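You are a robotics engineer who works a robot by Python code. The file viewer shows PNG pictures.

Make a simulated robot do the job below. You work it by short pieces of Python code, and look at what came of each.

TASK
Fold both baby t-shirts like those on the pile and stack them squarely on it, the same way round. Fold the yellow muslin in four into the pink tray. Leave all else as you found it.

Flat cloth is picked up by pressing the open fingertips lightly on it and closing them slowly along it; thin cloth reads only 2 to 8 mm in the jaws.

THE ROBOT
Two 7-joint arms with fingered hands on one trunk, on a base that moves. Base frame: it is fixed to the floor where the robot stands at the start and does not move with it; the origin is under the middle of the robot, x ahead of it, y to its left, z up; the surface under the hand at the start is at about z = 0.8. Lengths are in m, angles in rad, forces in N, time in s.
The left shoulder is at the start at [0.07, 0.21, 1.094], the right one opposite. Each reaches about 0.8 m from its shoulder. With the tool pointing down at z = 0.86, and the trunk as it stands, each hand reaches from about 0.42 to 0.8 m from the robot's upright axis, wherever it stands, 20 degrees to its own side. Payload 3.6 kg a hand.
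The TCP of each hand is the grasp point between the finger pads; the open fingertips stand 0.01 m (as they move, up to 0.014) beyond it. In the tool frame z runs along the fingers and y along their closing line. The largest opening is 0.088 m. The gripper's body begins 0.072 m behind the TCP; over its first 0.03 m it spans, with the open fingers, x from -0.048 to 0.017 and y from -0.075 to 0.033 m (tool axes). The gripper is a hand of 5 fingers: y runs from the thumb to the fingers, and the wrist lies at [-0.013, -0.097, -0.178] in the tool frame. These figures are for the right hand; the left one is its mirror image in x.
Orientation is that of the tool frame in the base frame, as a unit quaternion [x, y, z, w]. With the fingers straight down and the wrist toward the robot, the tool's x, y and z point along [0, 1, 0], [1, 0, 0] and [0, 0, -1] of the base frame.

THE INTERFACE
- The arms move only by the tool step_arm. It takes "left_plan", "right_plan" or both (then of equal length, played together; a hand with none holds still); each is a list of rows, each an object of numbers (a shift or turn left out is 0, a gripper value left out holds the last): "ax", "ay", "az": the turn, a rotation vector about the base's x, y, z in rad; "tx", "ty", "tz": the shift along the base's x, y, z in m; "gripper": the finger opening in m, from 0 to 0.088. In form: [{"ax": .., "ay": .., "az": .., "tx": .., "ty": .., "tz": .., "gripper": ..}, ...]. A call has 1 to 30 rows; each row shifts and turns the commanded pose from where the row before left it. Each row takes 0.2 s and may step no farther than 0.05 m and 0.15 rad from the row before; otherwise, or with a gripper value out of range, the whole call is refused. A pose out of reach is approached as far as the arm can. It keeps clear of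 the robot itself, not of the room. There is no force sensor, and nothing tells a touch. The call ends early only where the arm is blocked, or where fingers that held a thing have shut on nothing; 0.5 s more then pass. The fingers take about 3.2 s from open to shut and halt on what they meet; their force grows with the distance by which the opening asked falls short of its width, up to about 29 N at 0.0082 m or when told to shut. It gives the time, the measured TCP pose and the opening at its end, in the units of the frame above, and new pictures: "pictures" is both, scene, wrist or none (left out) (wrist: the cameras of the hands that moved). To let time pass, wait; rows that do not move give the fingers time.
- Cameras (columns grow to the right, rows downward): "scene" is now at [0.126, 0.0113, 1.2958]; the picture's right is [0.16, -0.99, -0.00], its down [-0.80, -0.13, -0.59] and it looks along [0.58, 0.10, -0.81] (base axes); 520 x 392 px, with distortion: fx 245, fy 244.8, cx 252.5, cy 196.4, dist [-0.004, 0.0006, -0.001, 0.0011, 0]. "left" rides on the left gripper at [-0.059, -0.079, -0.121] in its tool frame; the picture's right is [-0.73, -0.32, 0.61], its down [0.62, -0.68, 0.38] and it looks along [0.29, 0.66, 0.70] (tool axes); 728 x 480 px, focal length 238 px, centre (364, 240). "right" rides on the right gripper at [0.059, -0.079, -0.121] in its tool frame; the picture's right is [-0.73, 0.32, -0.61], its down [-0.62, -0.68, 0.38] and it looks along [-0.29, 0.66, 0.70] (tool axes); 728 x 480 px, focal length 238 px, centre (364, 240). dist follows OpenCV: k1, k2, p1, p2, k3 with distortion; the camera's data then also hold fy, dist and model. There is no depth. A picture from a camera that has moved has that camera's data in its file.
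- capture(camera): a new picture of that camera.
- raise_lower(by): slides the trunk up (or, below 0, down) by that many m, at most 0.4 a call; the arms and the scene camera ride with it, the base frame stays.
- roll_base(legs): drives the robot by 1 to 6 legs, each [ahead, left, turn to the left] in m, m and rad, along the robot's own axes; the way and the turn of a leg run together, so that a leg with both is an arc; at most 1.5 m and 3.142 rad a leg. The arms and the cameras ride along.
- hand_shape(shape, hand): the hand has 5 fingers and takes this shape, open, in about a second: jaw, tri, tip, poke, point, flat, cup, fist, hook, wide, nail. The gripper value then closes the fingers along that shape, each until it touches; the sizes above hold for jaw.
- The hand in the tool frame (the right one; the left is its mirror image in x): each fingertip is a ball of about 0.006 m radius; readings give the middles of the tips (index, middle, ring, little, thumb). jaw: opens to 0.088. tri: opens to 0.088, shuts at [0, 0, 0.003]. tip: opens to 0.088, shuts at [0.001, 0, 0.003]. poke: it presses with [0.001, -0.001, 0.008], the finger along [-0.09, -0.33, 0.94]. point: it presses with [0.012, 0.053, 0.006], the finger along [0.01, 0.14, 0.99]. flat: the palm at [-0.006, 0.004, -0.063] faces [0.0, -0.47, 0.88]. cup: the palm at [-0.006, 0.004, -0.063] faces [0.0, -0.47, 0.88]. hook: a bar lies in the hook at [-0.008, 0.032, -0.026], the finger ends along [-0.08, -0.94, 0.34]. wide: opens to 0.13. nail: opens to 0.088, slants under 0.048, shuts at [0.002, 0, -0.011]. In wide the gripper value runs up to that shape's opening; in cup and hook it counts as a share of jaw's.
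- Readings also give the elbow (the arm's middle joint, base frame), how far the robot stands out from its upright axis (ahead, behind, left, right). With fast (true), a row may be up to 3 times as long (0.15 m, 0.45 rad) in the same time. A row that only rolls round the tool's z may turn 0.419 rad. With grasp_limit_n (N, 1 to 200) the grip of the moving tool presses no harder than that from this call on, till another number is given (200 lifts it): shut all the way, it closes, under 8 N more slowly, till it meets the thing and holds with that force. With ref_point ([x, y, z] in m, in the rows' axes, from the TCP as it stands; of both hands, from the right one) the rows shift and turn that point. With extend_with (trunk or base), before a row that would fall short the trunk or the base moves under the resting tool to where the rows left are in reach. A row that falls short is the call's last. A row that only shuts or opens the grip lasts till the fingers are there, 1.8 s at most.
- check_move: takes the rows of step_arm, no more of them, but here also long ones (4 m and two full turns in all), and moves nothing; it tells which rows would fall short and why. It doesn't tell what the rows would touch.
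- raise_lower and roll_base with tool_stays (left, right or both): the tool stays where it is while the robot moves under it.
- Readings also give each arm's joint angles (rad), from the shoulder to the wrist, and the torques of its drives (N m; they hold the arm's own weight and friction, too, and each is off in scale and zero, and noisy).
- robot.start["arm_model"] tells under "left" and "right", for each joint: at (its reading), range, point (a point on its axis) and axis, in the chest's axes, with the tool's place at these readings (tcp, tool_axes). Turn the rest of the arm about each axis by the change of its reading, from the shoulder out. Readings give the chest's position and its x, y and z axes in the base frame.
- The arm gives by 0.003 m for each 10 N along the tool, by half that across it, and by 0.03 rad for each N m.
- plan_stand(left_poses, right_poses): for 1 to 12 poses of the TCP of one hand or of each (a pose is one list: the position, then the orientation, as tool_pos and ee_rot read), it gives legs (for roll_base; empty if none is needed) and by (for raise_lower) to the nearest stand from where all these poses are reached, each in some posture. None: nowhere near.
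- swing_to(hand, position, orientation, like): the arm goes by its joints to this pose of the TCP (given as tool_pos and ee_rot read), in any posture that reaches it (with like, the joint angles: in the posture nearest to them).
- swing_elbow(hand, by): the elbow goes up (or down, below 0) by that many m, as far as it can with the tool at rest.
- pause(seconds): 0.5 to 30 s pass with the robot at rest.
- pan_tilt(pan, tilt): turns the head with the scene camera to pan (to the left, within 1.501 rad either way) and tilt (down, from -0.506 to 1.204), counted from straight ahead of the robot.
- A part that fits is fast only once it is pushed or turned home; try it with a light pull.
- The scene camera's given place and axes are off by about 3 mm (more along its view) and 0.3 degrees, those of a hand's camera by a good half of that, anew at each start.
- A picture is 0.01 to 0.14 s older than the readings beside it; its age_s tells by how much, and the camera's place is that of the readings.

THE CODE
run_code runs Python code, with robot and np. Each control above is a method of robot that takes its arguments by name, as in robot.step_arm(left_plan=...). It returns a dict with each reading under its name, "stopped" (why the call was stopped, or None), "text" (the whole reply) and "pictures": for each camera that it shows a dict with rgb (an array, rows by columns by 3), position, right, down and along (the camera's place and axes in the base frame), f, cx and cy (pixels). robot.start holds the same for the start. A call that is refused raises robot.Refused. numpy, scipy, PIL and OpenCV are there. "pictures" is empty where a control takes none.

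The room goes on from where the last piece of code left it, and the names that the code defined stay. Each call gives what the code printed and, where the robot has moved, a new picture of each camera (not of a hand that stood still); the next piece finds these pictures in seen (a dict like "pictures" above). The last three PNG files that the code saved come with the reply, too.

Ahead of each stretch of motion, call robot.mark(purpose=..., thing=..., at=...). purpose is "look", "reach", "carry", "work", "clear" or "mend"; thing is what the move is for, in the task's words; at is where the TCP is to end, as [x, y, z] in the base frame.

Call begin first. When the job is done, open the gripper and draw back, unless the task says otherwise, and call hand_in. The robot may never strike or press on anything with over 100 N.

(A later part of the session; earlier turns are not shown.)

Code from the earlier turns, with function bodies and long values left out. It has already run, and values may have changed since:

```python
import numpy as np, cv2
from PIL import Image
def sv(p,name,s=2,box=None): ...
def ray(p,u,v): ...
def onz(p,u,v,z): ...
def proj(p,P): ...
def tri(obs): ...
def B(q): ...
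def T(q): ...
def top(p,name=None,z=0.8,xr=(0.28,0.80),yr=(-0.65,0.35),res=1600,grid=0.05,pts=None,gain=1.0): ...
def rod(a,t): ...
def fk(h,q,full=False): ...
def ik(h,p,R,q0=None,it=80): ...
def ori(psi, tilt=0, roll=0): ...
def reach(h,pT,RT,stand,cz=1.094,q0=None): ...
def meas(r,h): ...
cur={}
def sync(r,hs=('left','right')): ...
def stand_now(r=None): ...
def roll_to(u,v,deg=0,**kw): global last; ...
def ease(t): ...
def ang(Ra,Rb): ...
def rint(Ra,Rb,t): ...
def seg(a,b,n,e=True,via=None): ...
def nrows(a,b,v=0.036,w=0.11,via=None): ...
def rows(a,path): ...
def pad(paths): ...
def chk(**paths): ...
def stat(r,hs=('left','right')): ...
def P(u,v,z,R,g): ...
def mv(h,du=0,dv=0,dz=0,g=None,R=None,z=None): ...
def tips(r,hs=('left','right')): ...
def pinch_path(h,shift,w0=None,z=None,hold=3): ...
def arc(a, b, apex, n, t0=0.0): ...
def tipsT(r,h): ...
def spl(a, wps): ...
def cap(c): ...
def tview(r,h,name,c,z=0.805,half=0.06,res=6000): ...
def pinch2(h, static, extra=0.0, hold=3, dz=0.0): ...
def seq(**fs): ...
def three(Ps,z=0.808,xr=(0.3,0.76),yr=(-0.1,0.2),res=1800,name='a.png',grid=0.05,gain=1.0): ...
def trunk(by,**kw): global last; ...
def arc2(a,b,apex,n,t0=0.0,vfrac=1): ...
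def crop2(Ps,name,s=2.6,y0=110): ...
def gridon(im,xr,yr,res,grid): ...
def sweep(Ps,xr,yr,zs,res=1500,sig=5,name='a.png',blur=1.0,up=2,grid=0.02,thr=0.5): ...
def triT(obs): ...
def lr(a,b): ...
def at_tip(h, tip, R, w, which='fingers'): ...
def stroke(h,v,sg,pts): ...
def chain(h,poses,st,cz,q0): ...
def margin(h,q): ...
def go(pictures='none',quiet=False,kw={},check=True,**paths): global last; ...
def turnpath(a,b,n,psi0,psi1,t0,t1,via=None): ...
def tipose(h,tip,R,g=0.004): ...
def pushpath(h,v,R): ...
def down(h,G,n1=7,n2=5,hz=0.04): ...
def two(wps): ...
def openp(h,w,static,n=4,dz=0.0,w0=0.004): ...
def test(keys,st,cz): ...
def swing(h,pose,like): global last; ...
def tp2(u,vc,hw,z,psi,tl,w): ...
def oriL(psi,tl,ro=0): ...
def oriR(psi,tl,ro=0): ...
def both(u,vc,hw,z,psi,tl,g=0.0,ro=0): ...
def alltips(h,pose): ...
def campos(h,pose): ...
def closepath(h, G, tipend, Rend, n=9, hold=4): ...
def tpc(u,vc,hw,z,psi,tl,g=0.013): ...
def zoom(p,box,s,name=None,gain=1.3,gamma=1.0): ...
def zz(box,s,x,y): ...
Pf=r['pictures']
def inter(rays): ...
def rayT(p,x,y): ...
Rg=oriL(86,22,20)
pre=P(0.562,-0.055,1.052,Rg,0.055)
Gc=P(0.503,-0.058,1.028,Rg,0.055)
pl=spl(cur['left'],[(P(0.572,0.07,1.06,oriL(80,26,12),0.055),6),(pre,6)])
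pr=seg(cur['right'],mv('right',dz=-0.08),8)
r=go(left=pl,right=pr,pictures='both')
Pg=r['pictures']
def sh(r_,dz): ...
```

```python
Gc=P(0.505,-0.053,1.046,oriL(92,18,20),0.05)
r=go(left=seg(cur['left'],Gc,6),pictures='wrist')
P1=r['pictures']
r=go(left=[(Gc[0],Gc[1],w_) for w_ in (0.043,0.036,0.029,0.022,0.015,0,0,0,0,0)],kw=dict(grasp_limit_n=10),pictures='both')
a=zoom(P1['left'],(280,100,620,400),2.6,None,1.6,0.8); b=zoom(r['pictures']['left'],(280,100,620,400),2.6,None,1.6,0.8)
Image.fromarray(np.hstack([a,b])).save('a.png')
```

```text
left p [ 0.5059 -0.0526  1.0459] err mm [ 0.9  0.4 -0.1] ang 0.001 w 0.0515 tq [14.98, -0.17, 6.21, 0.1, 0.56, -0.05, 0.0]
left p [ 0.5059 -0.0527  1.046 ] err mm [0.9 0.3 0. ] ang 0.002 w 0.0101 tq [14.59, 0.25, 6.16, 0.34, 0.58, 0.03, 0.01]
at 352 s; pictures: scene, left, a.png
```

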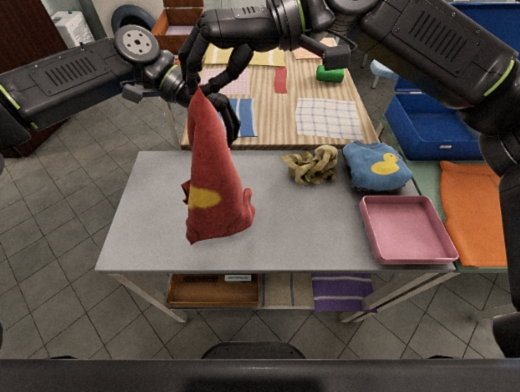

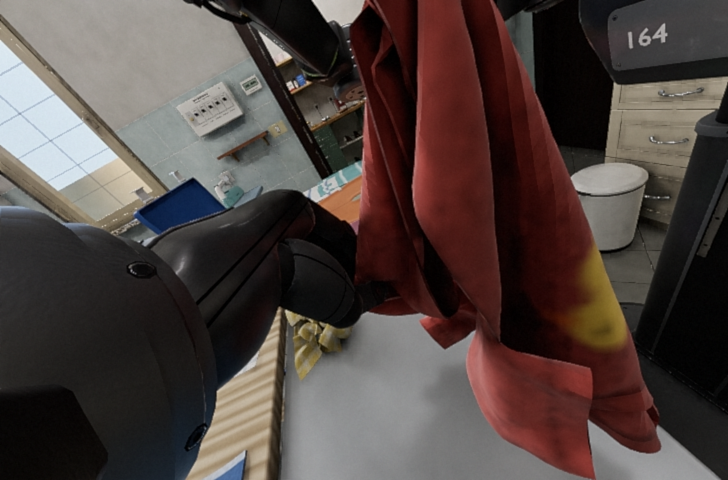

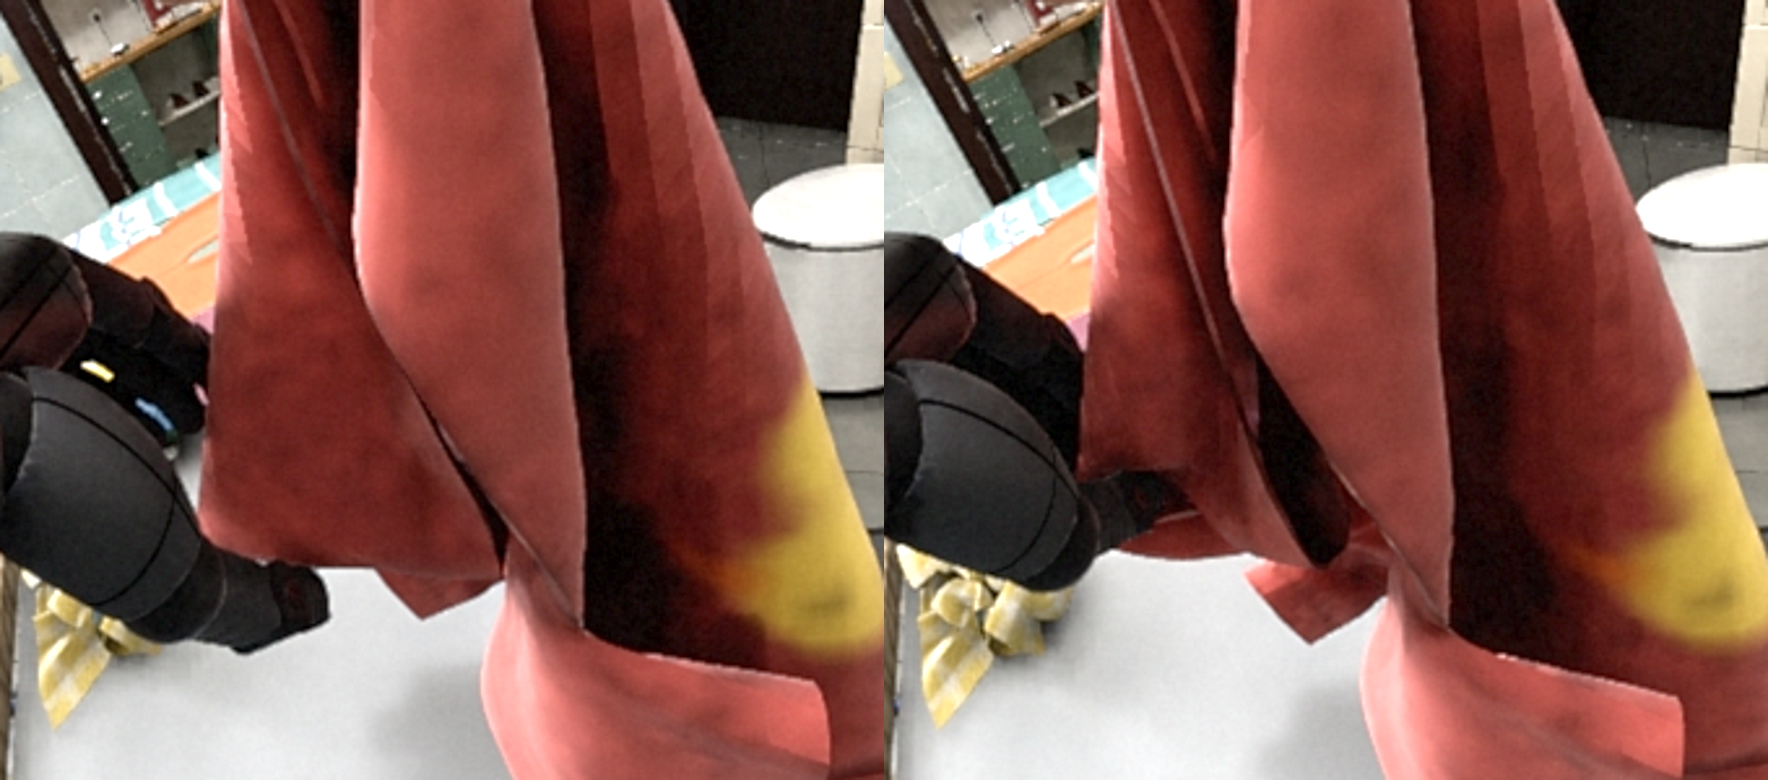

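```python
robot.mark(purpose='work',thing='red t-shirt',at=B([0.48,0.06,1.13]).tolist())
pl=spl(cur['left'],[(P(0.535,0.0,1.085,oriL(62,16,14),0),6),(P(0.50,0.062,1.135,oriL(28,10,10),0),7)])
pr=spl(cur['right'],[(P(0.46,-0.07,1.19,oriR(92,30),0),6),(P(0.48,-0.098,1.19,oriR(72,22),0),7)])
print([round(float(np.linalg.norm(a[0]-b[0])),3) for a,b in zip(pl,pr)])
r=go(left=pl,right=pr,pictures='both')
Pg=r['pictures']
zoom(Pg['scene'],(100,30,330,270),4,'a.png',1.5,0.8)
```

```text
[0.151, 0.149, 0.148, 0.147, 0.147, 0.147, 0.148, 0.149, 0.151, 0.154, 0.158, 0.164, 0.17]
left p [0.4995 0.0623 1.1343] err mm [-0.5  0.3 -0.7] ang 0.008 w 0.0066 tq [8.4, -3.6, 5.7, -1.59, -0.3, 0.43, 0.05]
right p [ 0.4807 -0.097   1.1903] err mm [0.7 1.  0.3] ang 0.007 w 0.0053 tq [12.65, -1.58, 6.98, -0.91, 0.0, 0.66, 0.06]
at 356 s; pictures: scene, right, left, a.png
```

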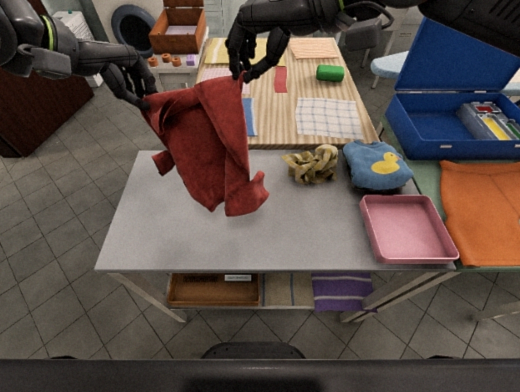

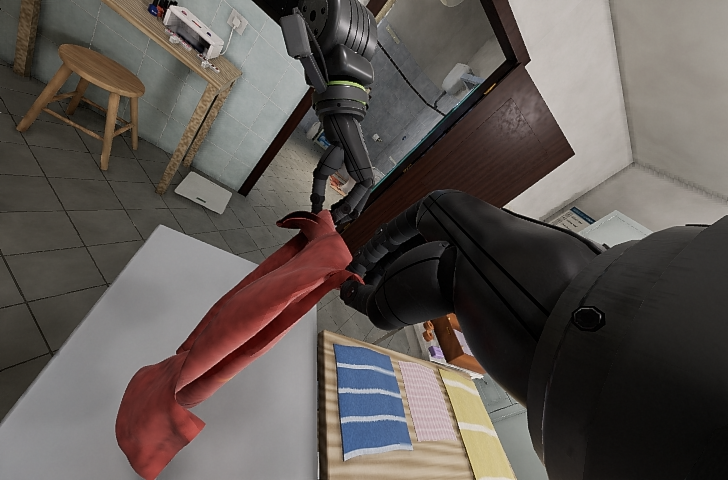

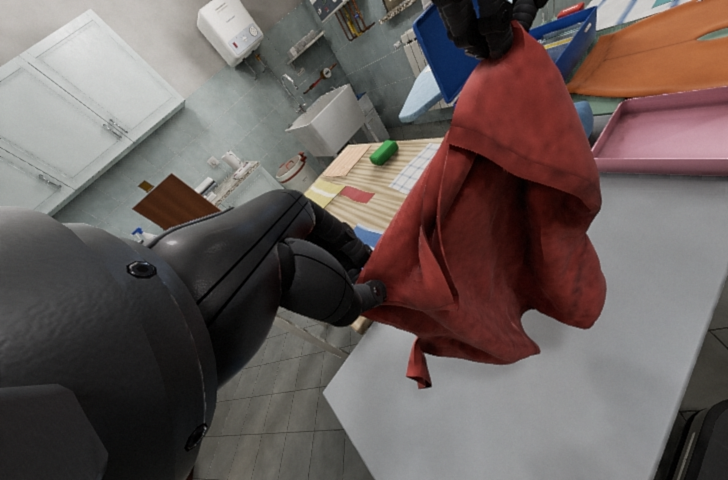

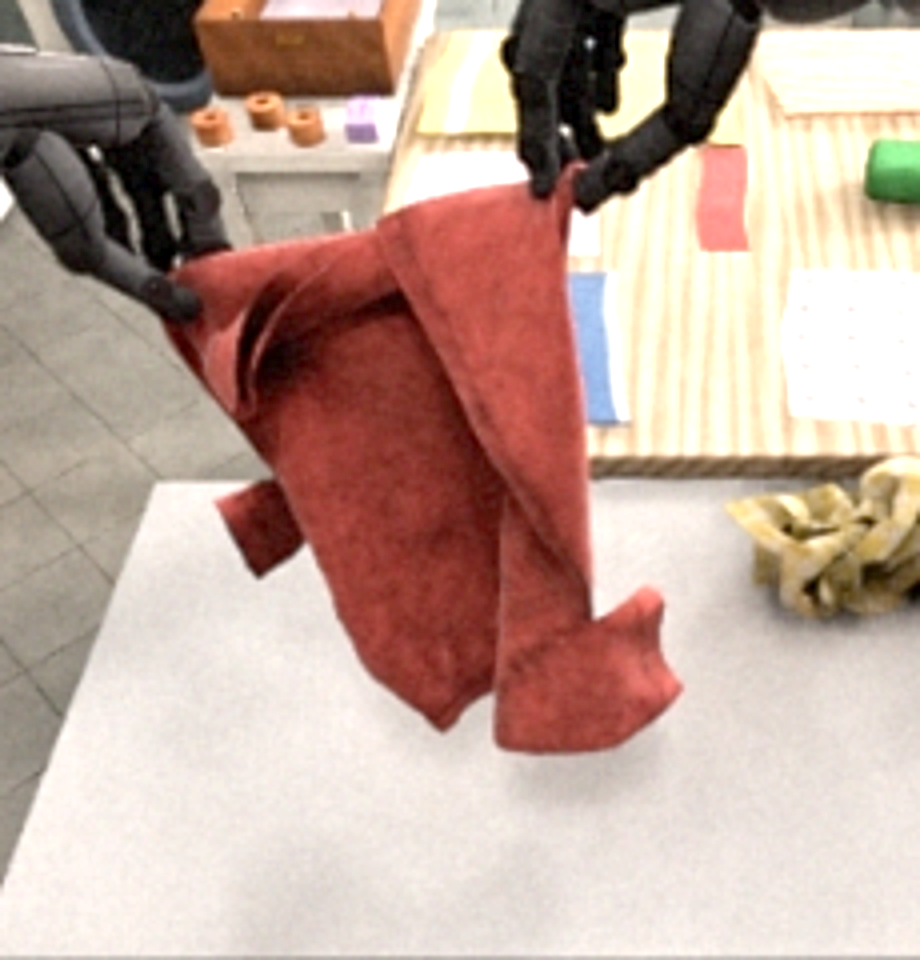

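```python
zoom(Pg['left'],(330,0,650,400),3,'a.png',1.7,0.75)
zoom(Pg['right'],(100,180,400,480),4,'b.png',1.2,0.85)
```

```text
at 356 s; pictures: a.png, b.png
```

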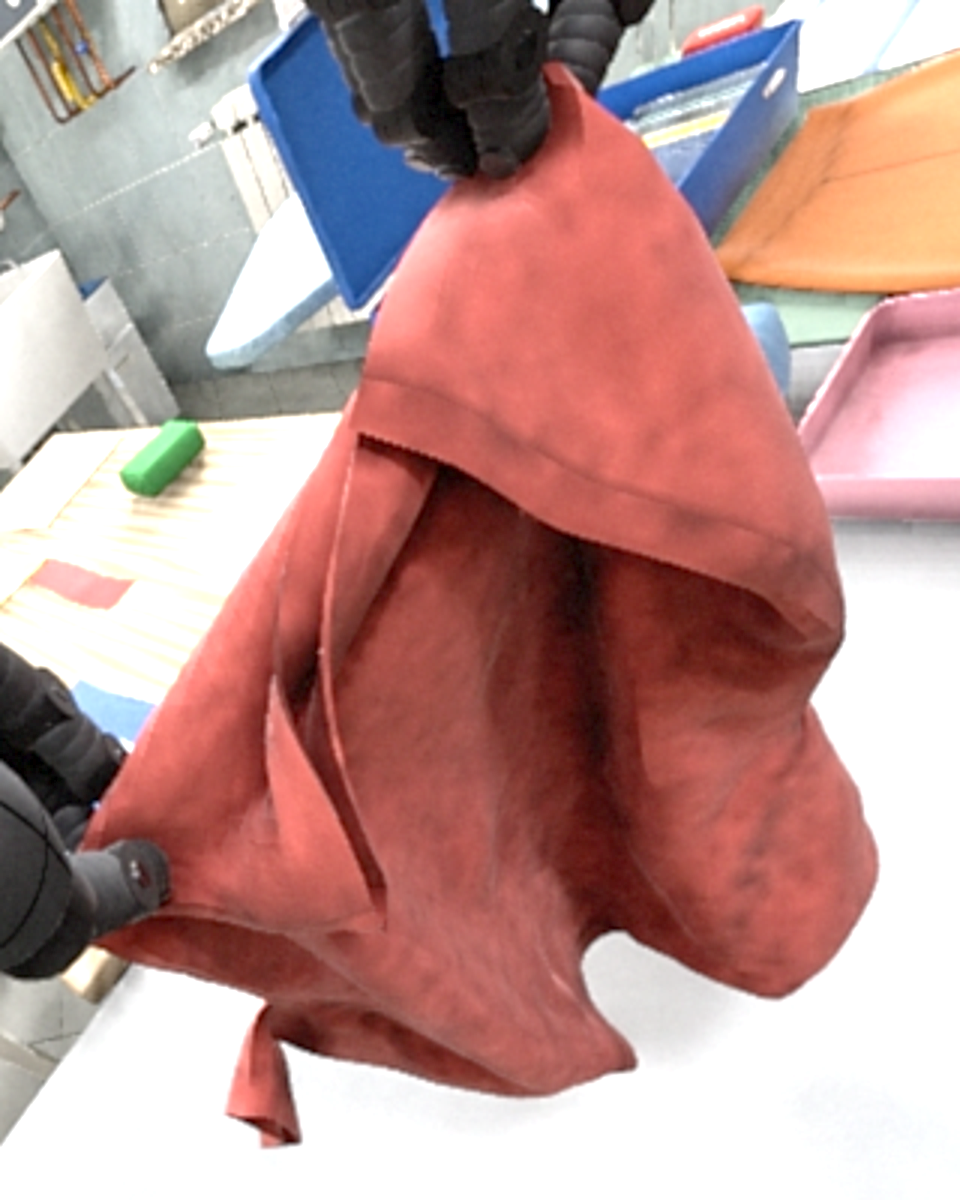

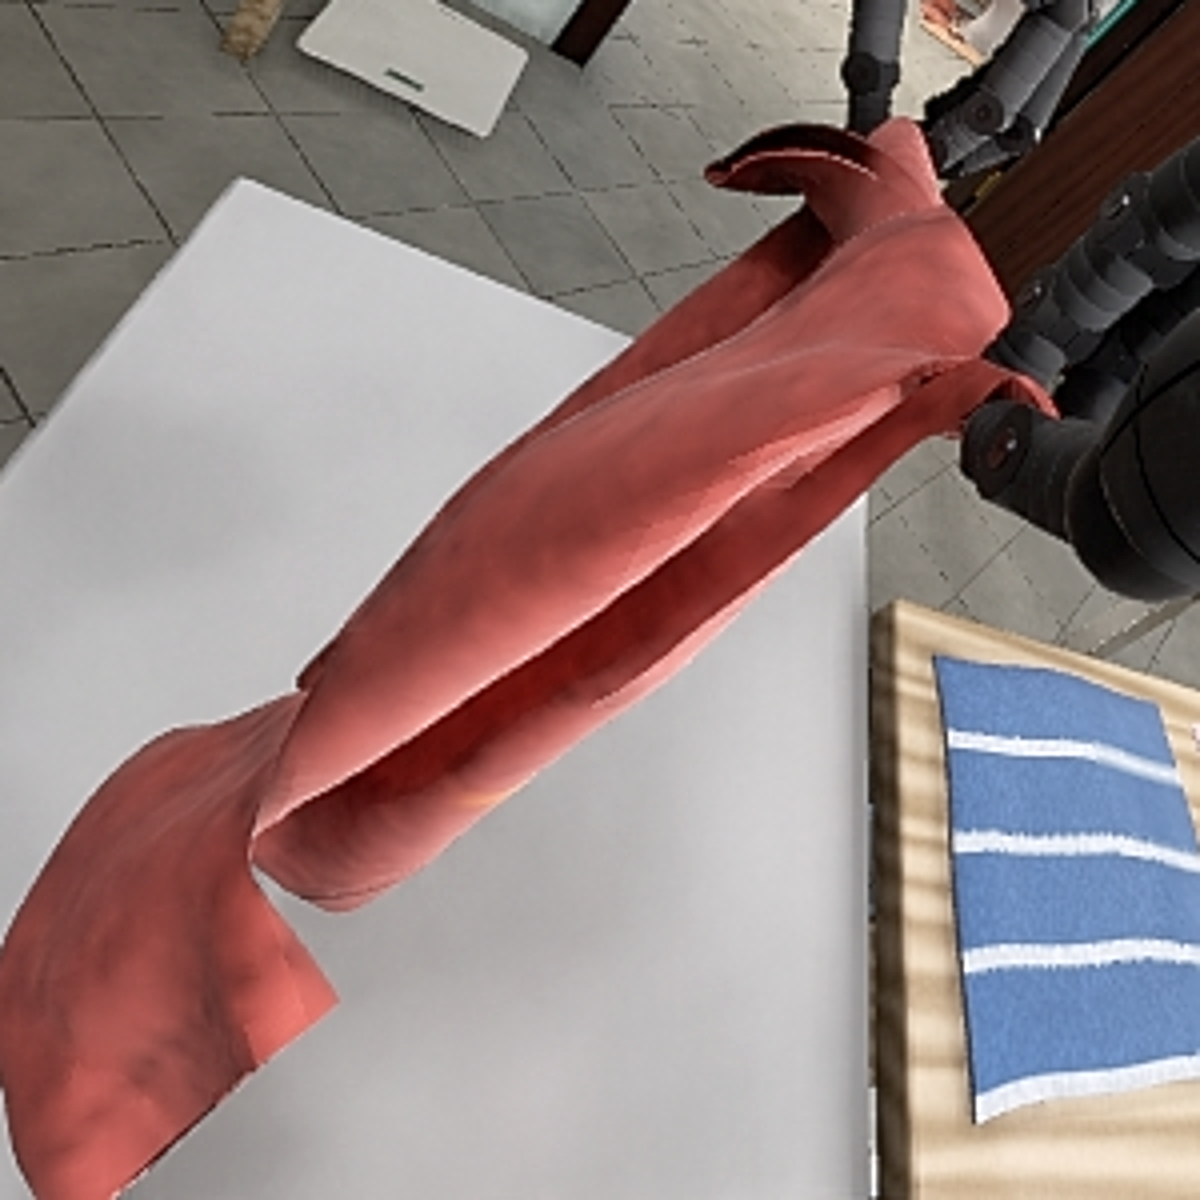

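```python
robot.mark(purpose='carry',thing='red t-shirt',at=B([0.62,0.10,0.83]).tolist())
pl=spl(cur['left'],[(P(0.47,0.10,1.075,oriL(34,4,8),0),5),(P(0.50,0.105,0.98,oriL(32,0,4),0),5),(P(0.565,0.105,0.885,oriL(30,-4,0),0),5),(P(0.615,0.105,0.835,oriL(28,-6,0),0),5)])
pr=spl(cur['right'],[(P(0.45,-0.062,1.12,oriR(70,12),0),5),(P(0.49,-0.06,1.02,oriR(66,8),0),5),(P(0.575,-0.06,0.905,oriR(60,4),0),5),(P(0.645,-0.06,0.84,oriR(55,0),0),5)])
print([round(float(np.linalg.norm(a[0]-b[0])),3) for a,b in zip(pl,pr)])
r=go(left=pl,right=pr,pictures='both')
Pg=r['pictures']
three([Pg['left'],Pg['right'],Pg['scene']],z=0.815,xr=(0.32,0.72),yr=(-0.18,0.22),res=1600,grid=0.05,gain=1.3)
```

```text
[0.17, 0.169, 0.169, 0.169, 0.169, 0.17, 0.17, 0.171, 0.171, 0.17, 0.169, 0.168, 0.167, 0.167, 0.167, 0.166, 0.167, 0.167, 0.167, 0.168]
left p [0.6145 0.1056 0.8348] err mm [-0.5  0.6 -0.2] ang 0.002 w 0.0066 tq [14.67, 0.09, 5.63, -0.98, -0.08, 0.09, -0.04]
right p [ 0.645  -0.0584  0.8401] err mm [-0.   1.6  0.1] ang 0.004 w 0.0051 tq [17.22, -0.64, 5.77, 0.25, -0.01, 0.39, -0.02]
at 362 s; pictures: scene, right, left, a.png
```

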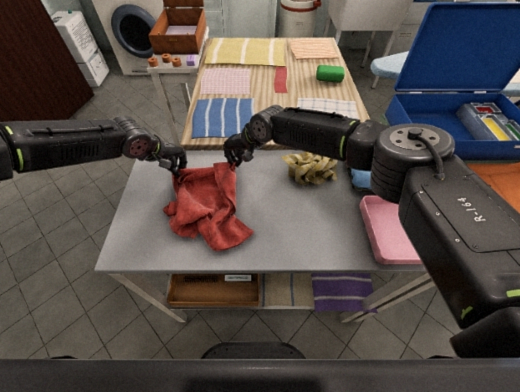

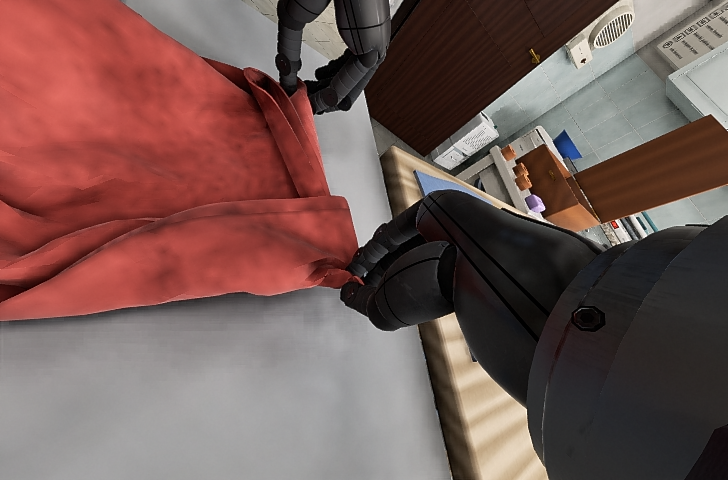

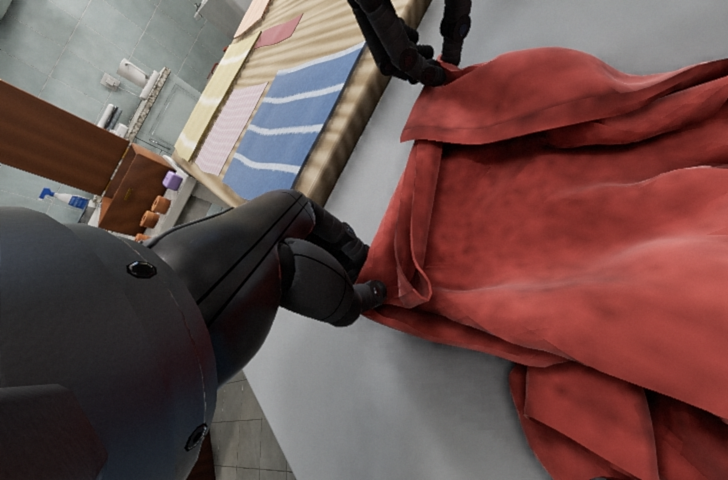

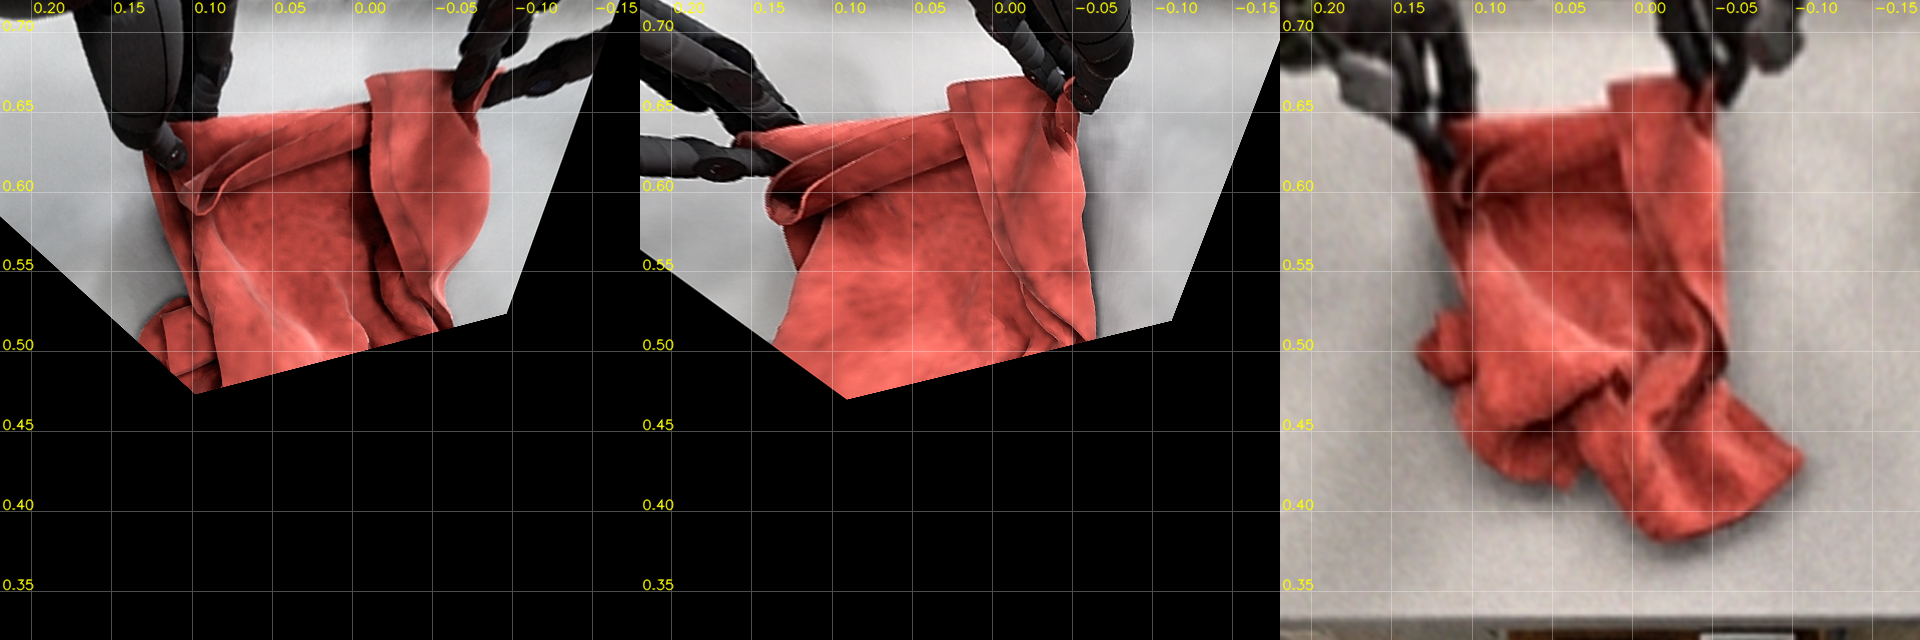

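```python
robot.mark(purpose='reach',thing='red t-shirt',at=B([0.645,0.0,0.83]).tolist())
a=seg(cur['left'],mv('left',dz=-0.012),2); b=seg(cur['right'],mv('right',dz=-0.012),2)
cl=dict(cur); cur['left']=a[-1]; cur['right']=b[-1]
a+=openp('left',0.036,None,n=5,dz=0.004); b+=openp('right',0.036,None,n=5,dz=0.004)
cur.update(cl)
a+=spl(a[-1],[((a[-1][0]+[0,0,0.035],a[-1][1],0.036),3),(P(0.575,0.125,0.885,oriL(22,0),0.036),4)])
b+=spl(b[-1],[((b[-1][0]+[0,0,0.035],b[-1][1],0.036),3),(P(0.635,-0.02,0.885,oriR(66,-4),0.036),4)])
r=go(left=a,right=b,pictures='both')
Pg=r['pictures']
three([Pg['left'],Pg['right']],z=0.82,xr=(0.48,0.70),yr=(-0.09,0.16),res=3600,grid=0.02,gain=1.2)
X,Y,Z,C=sweep([Pg['left'],Pg['right']],(0.52,0.69),(-0.08,0.15),np.arange(0.8,0.86,0.001),res=1800,sig=6,grid=0.02,name='c.png')
```

```text
left p [0.5755 0.1253 0.8851] err mm [0.5 0.3 0.1] ang 0.004 w 0.0354 tq [12.52, -0.49, 5.75, -0.31, -0.17, 0.37, 0.06]
right p [ 0.6355 -0.0189  0.8848] err mm [ 0.5  1.1 -0.2] ang 0.004 w 0.0332 tq [16.93, -1.12, 5.84, 0.98, 0.26, 0.35, 0.02]
at 367 s; pictures: scene, right, left, a.png, c.png
```

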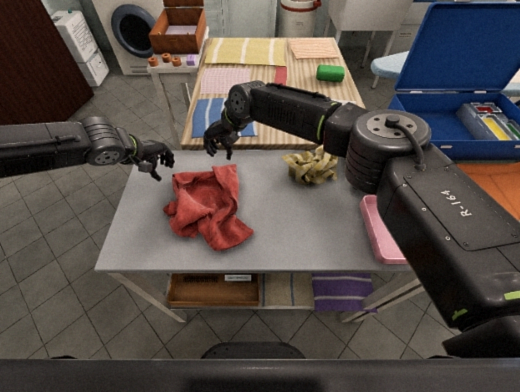

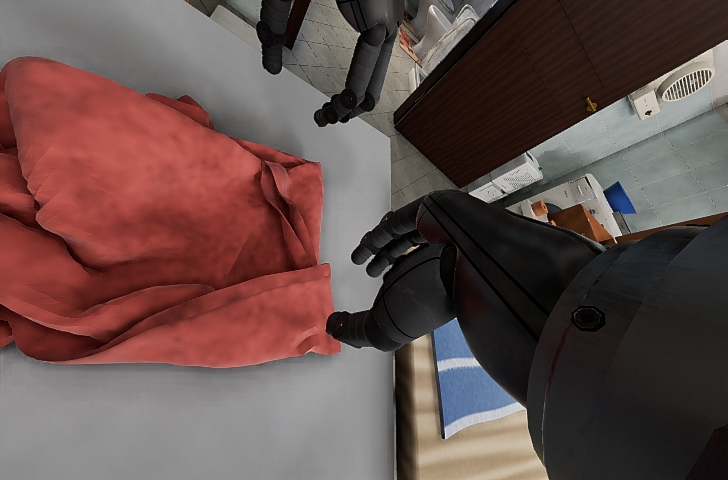

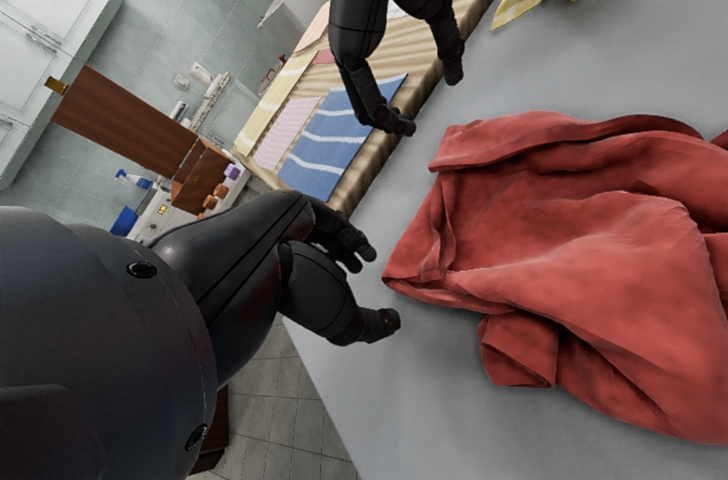

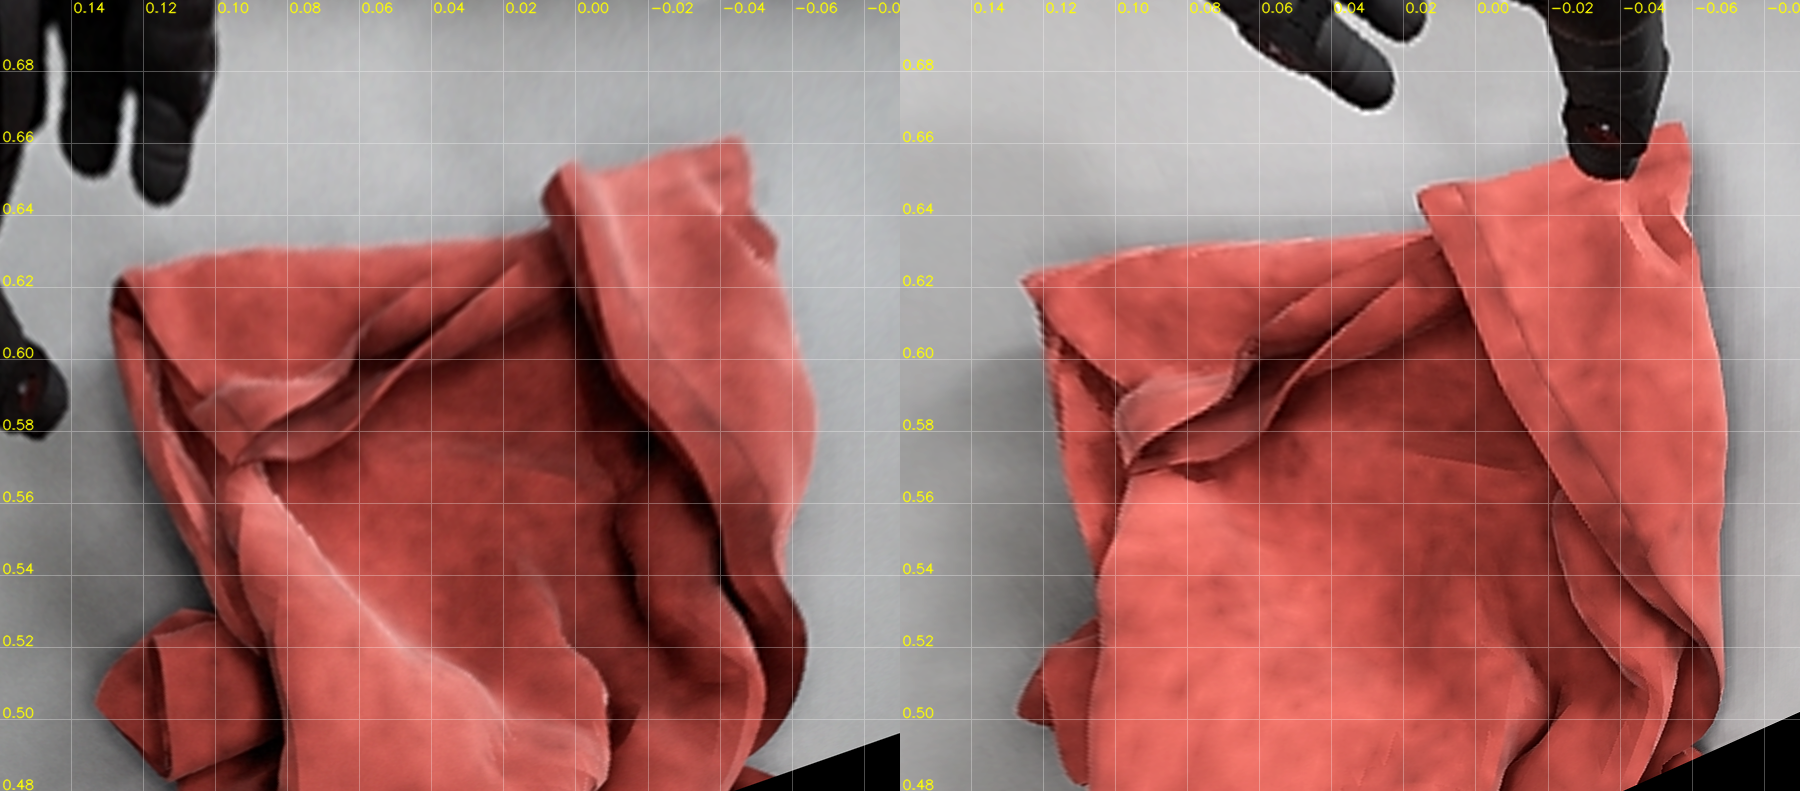

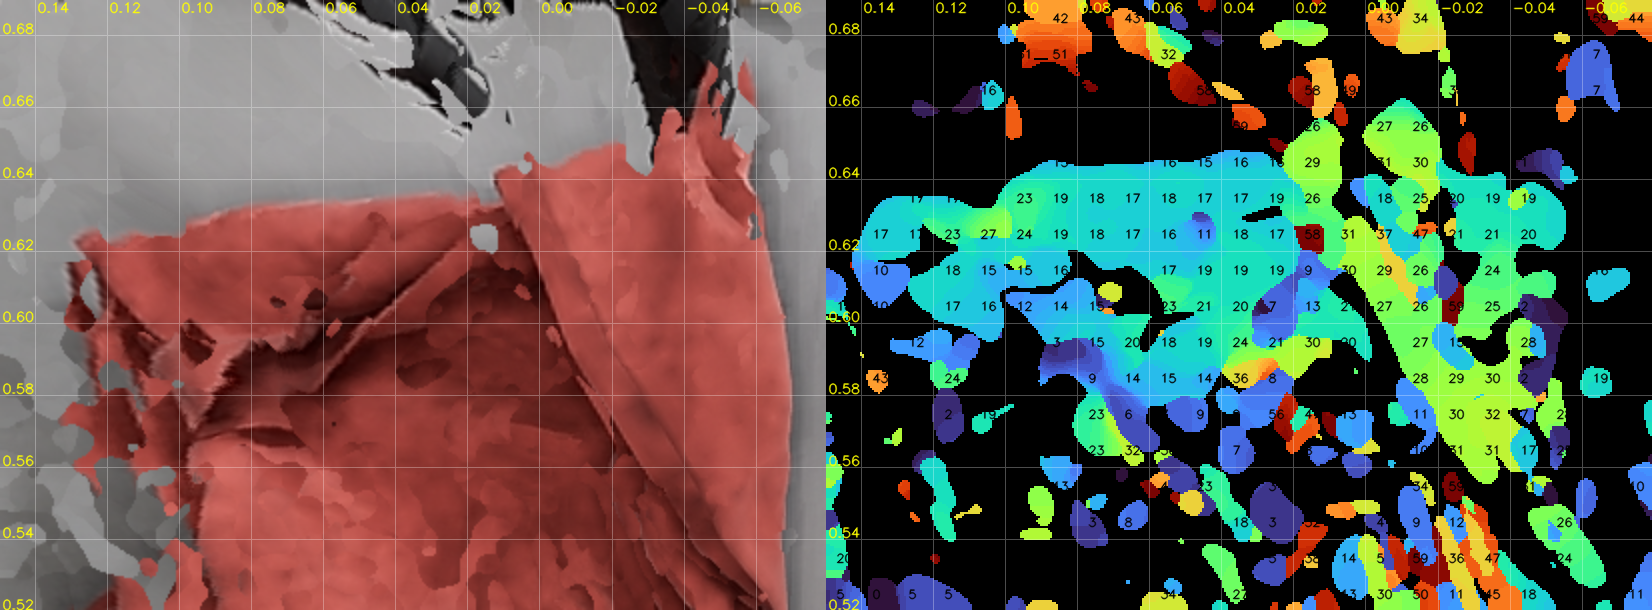

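```python
zoom(Pg['right'],(0,200,360,400),4.5,'a.png',1.3,0.8)
zoom(Pg['left'],(410,90,728,260),5,'b.png',1.4,0.8)
top(Pg['scene'],'c.png',z=0.82,xr=(0.36,0.70),yr=(-0.14,0.16),res=3000,grid=0.02,gain=1.5);
```

```text
at 367 s; pictures: a.png, b.png, c.png
```

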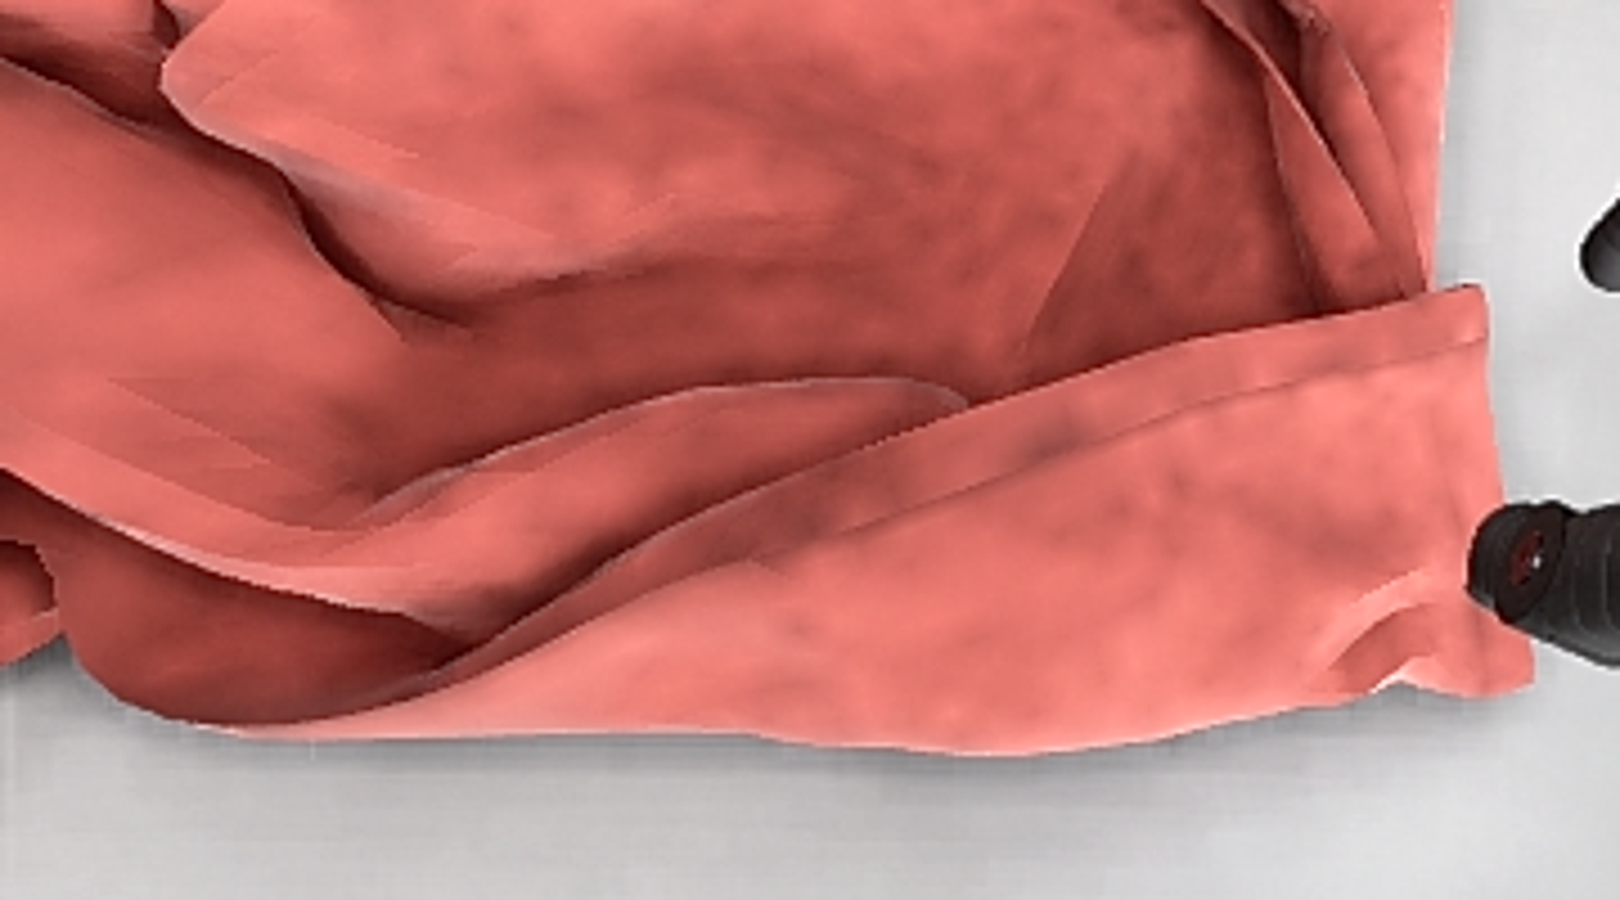

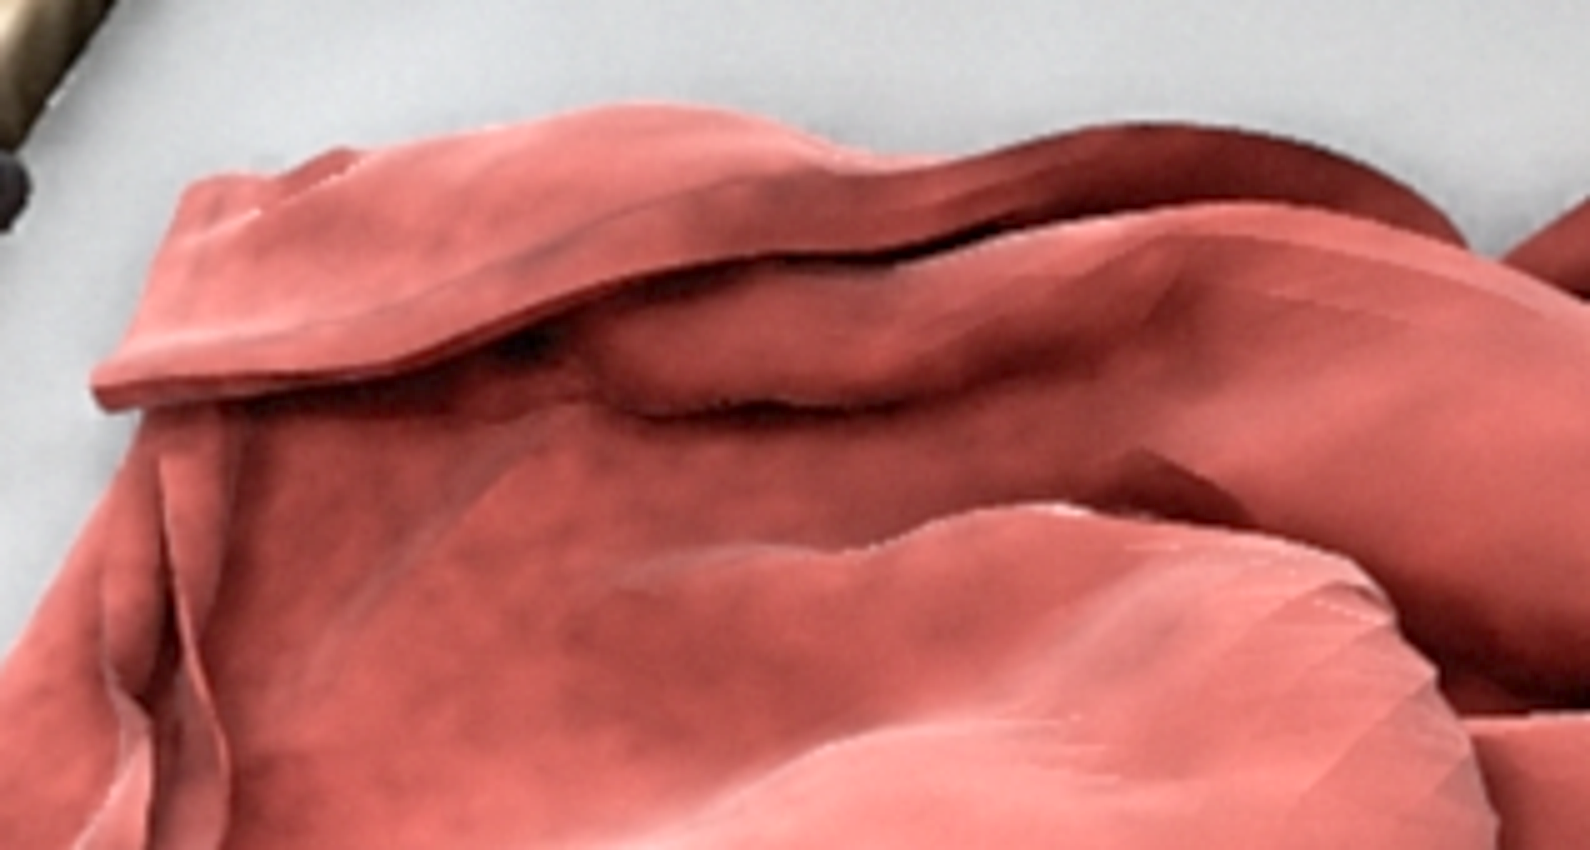

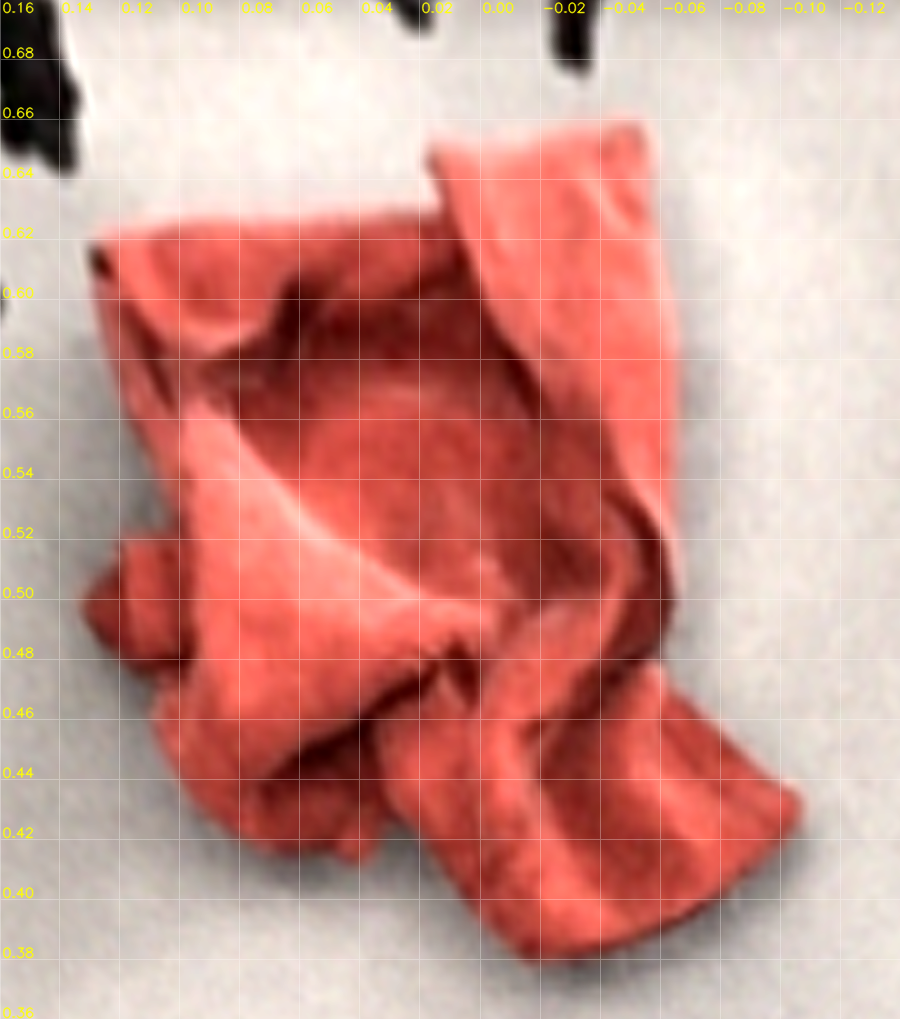

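```python
GL=at_tip('left',[0.562,0.071,0.8188],ori(18,0),0.028,'thumb')
GR=at_tip('right',[0.636,0.027,0.8238],ori(72,-5),0.028)
print(alltips('left',GL),alltips('right',GR),campos('left',GL),campos('right',GR))
pl=down('left',GL,6,5,0.035); pr=down('right',GR,6,5,0.035)
r=go(left=pl,right=pr,pictures='wrist')
P1=r['pictures']
crop2([(P1,'left'),(P1,'right')],'a.png')
print(tipsT(r,'left'),tipsT(r,'right'))
```

```text
[[0.6011 0.0785 0.818 ]
 [0.5977 0.0921 0.8178]
 [0.5934 0.1054 0.8208]
 [0.5894 0.1178 0.8328]
 [0.562  0.071  0.8188]] [[ 0.629   0.0282  0.8241]
 [ 0.6427  0.0248  0.8238]
 [ 0.6561  0.0208  0.8268]
 [ 0.6687  0.0177  0.8387]
 [ 0.6217 -0.0107  0.8283]] [ 0.525 -0.003  0.942] [ 0.551 -0.038  0.956]
left p [0.5811 0.0788 0.8205] err mm [-0.4  1.4 -0.3] ang 0.006 w 0.0266 tq [13.08, 0.16, 5.69, 0.56, -0.45, -0.16, 0.05]
right p [0.6298 0.0118 0.8278] err mm [ 1.8  2.9 -0.7] ang 0.009 w 0.0279 tq [16.67, -3.38, 3.09, 1.36, 0.23, 0.34, 0.08]
[[0.6019 0.0804 0.8176]
 [0.5975 0.0942 0.8174]
 [0.593  0.1074 0.8202]
 [0.592  0.1192 0.8306]
 [0.5625 0.0723 0.8177]] [[ 0.6304  0.032   0.8221]
 [ 0.6442  0.0282  0.8227]
 [ 0.6574  0.0231  0.8254]
 [ 0.6707  0.0221  0.8355]
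 [ 0.6237 -0.0072  0.8275]]
at 370 s; pictures: scene, right, left, a.png
```

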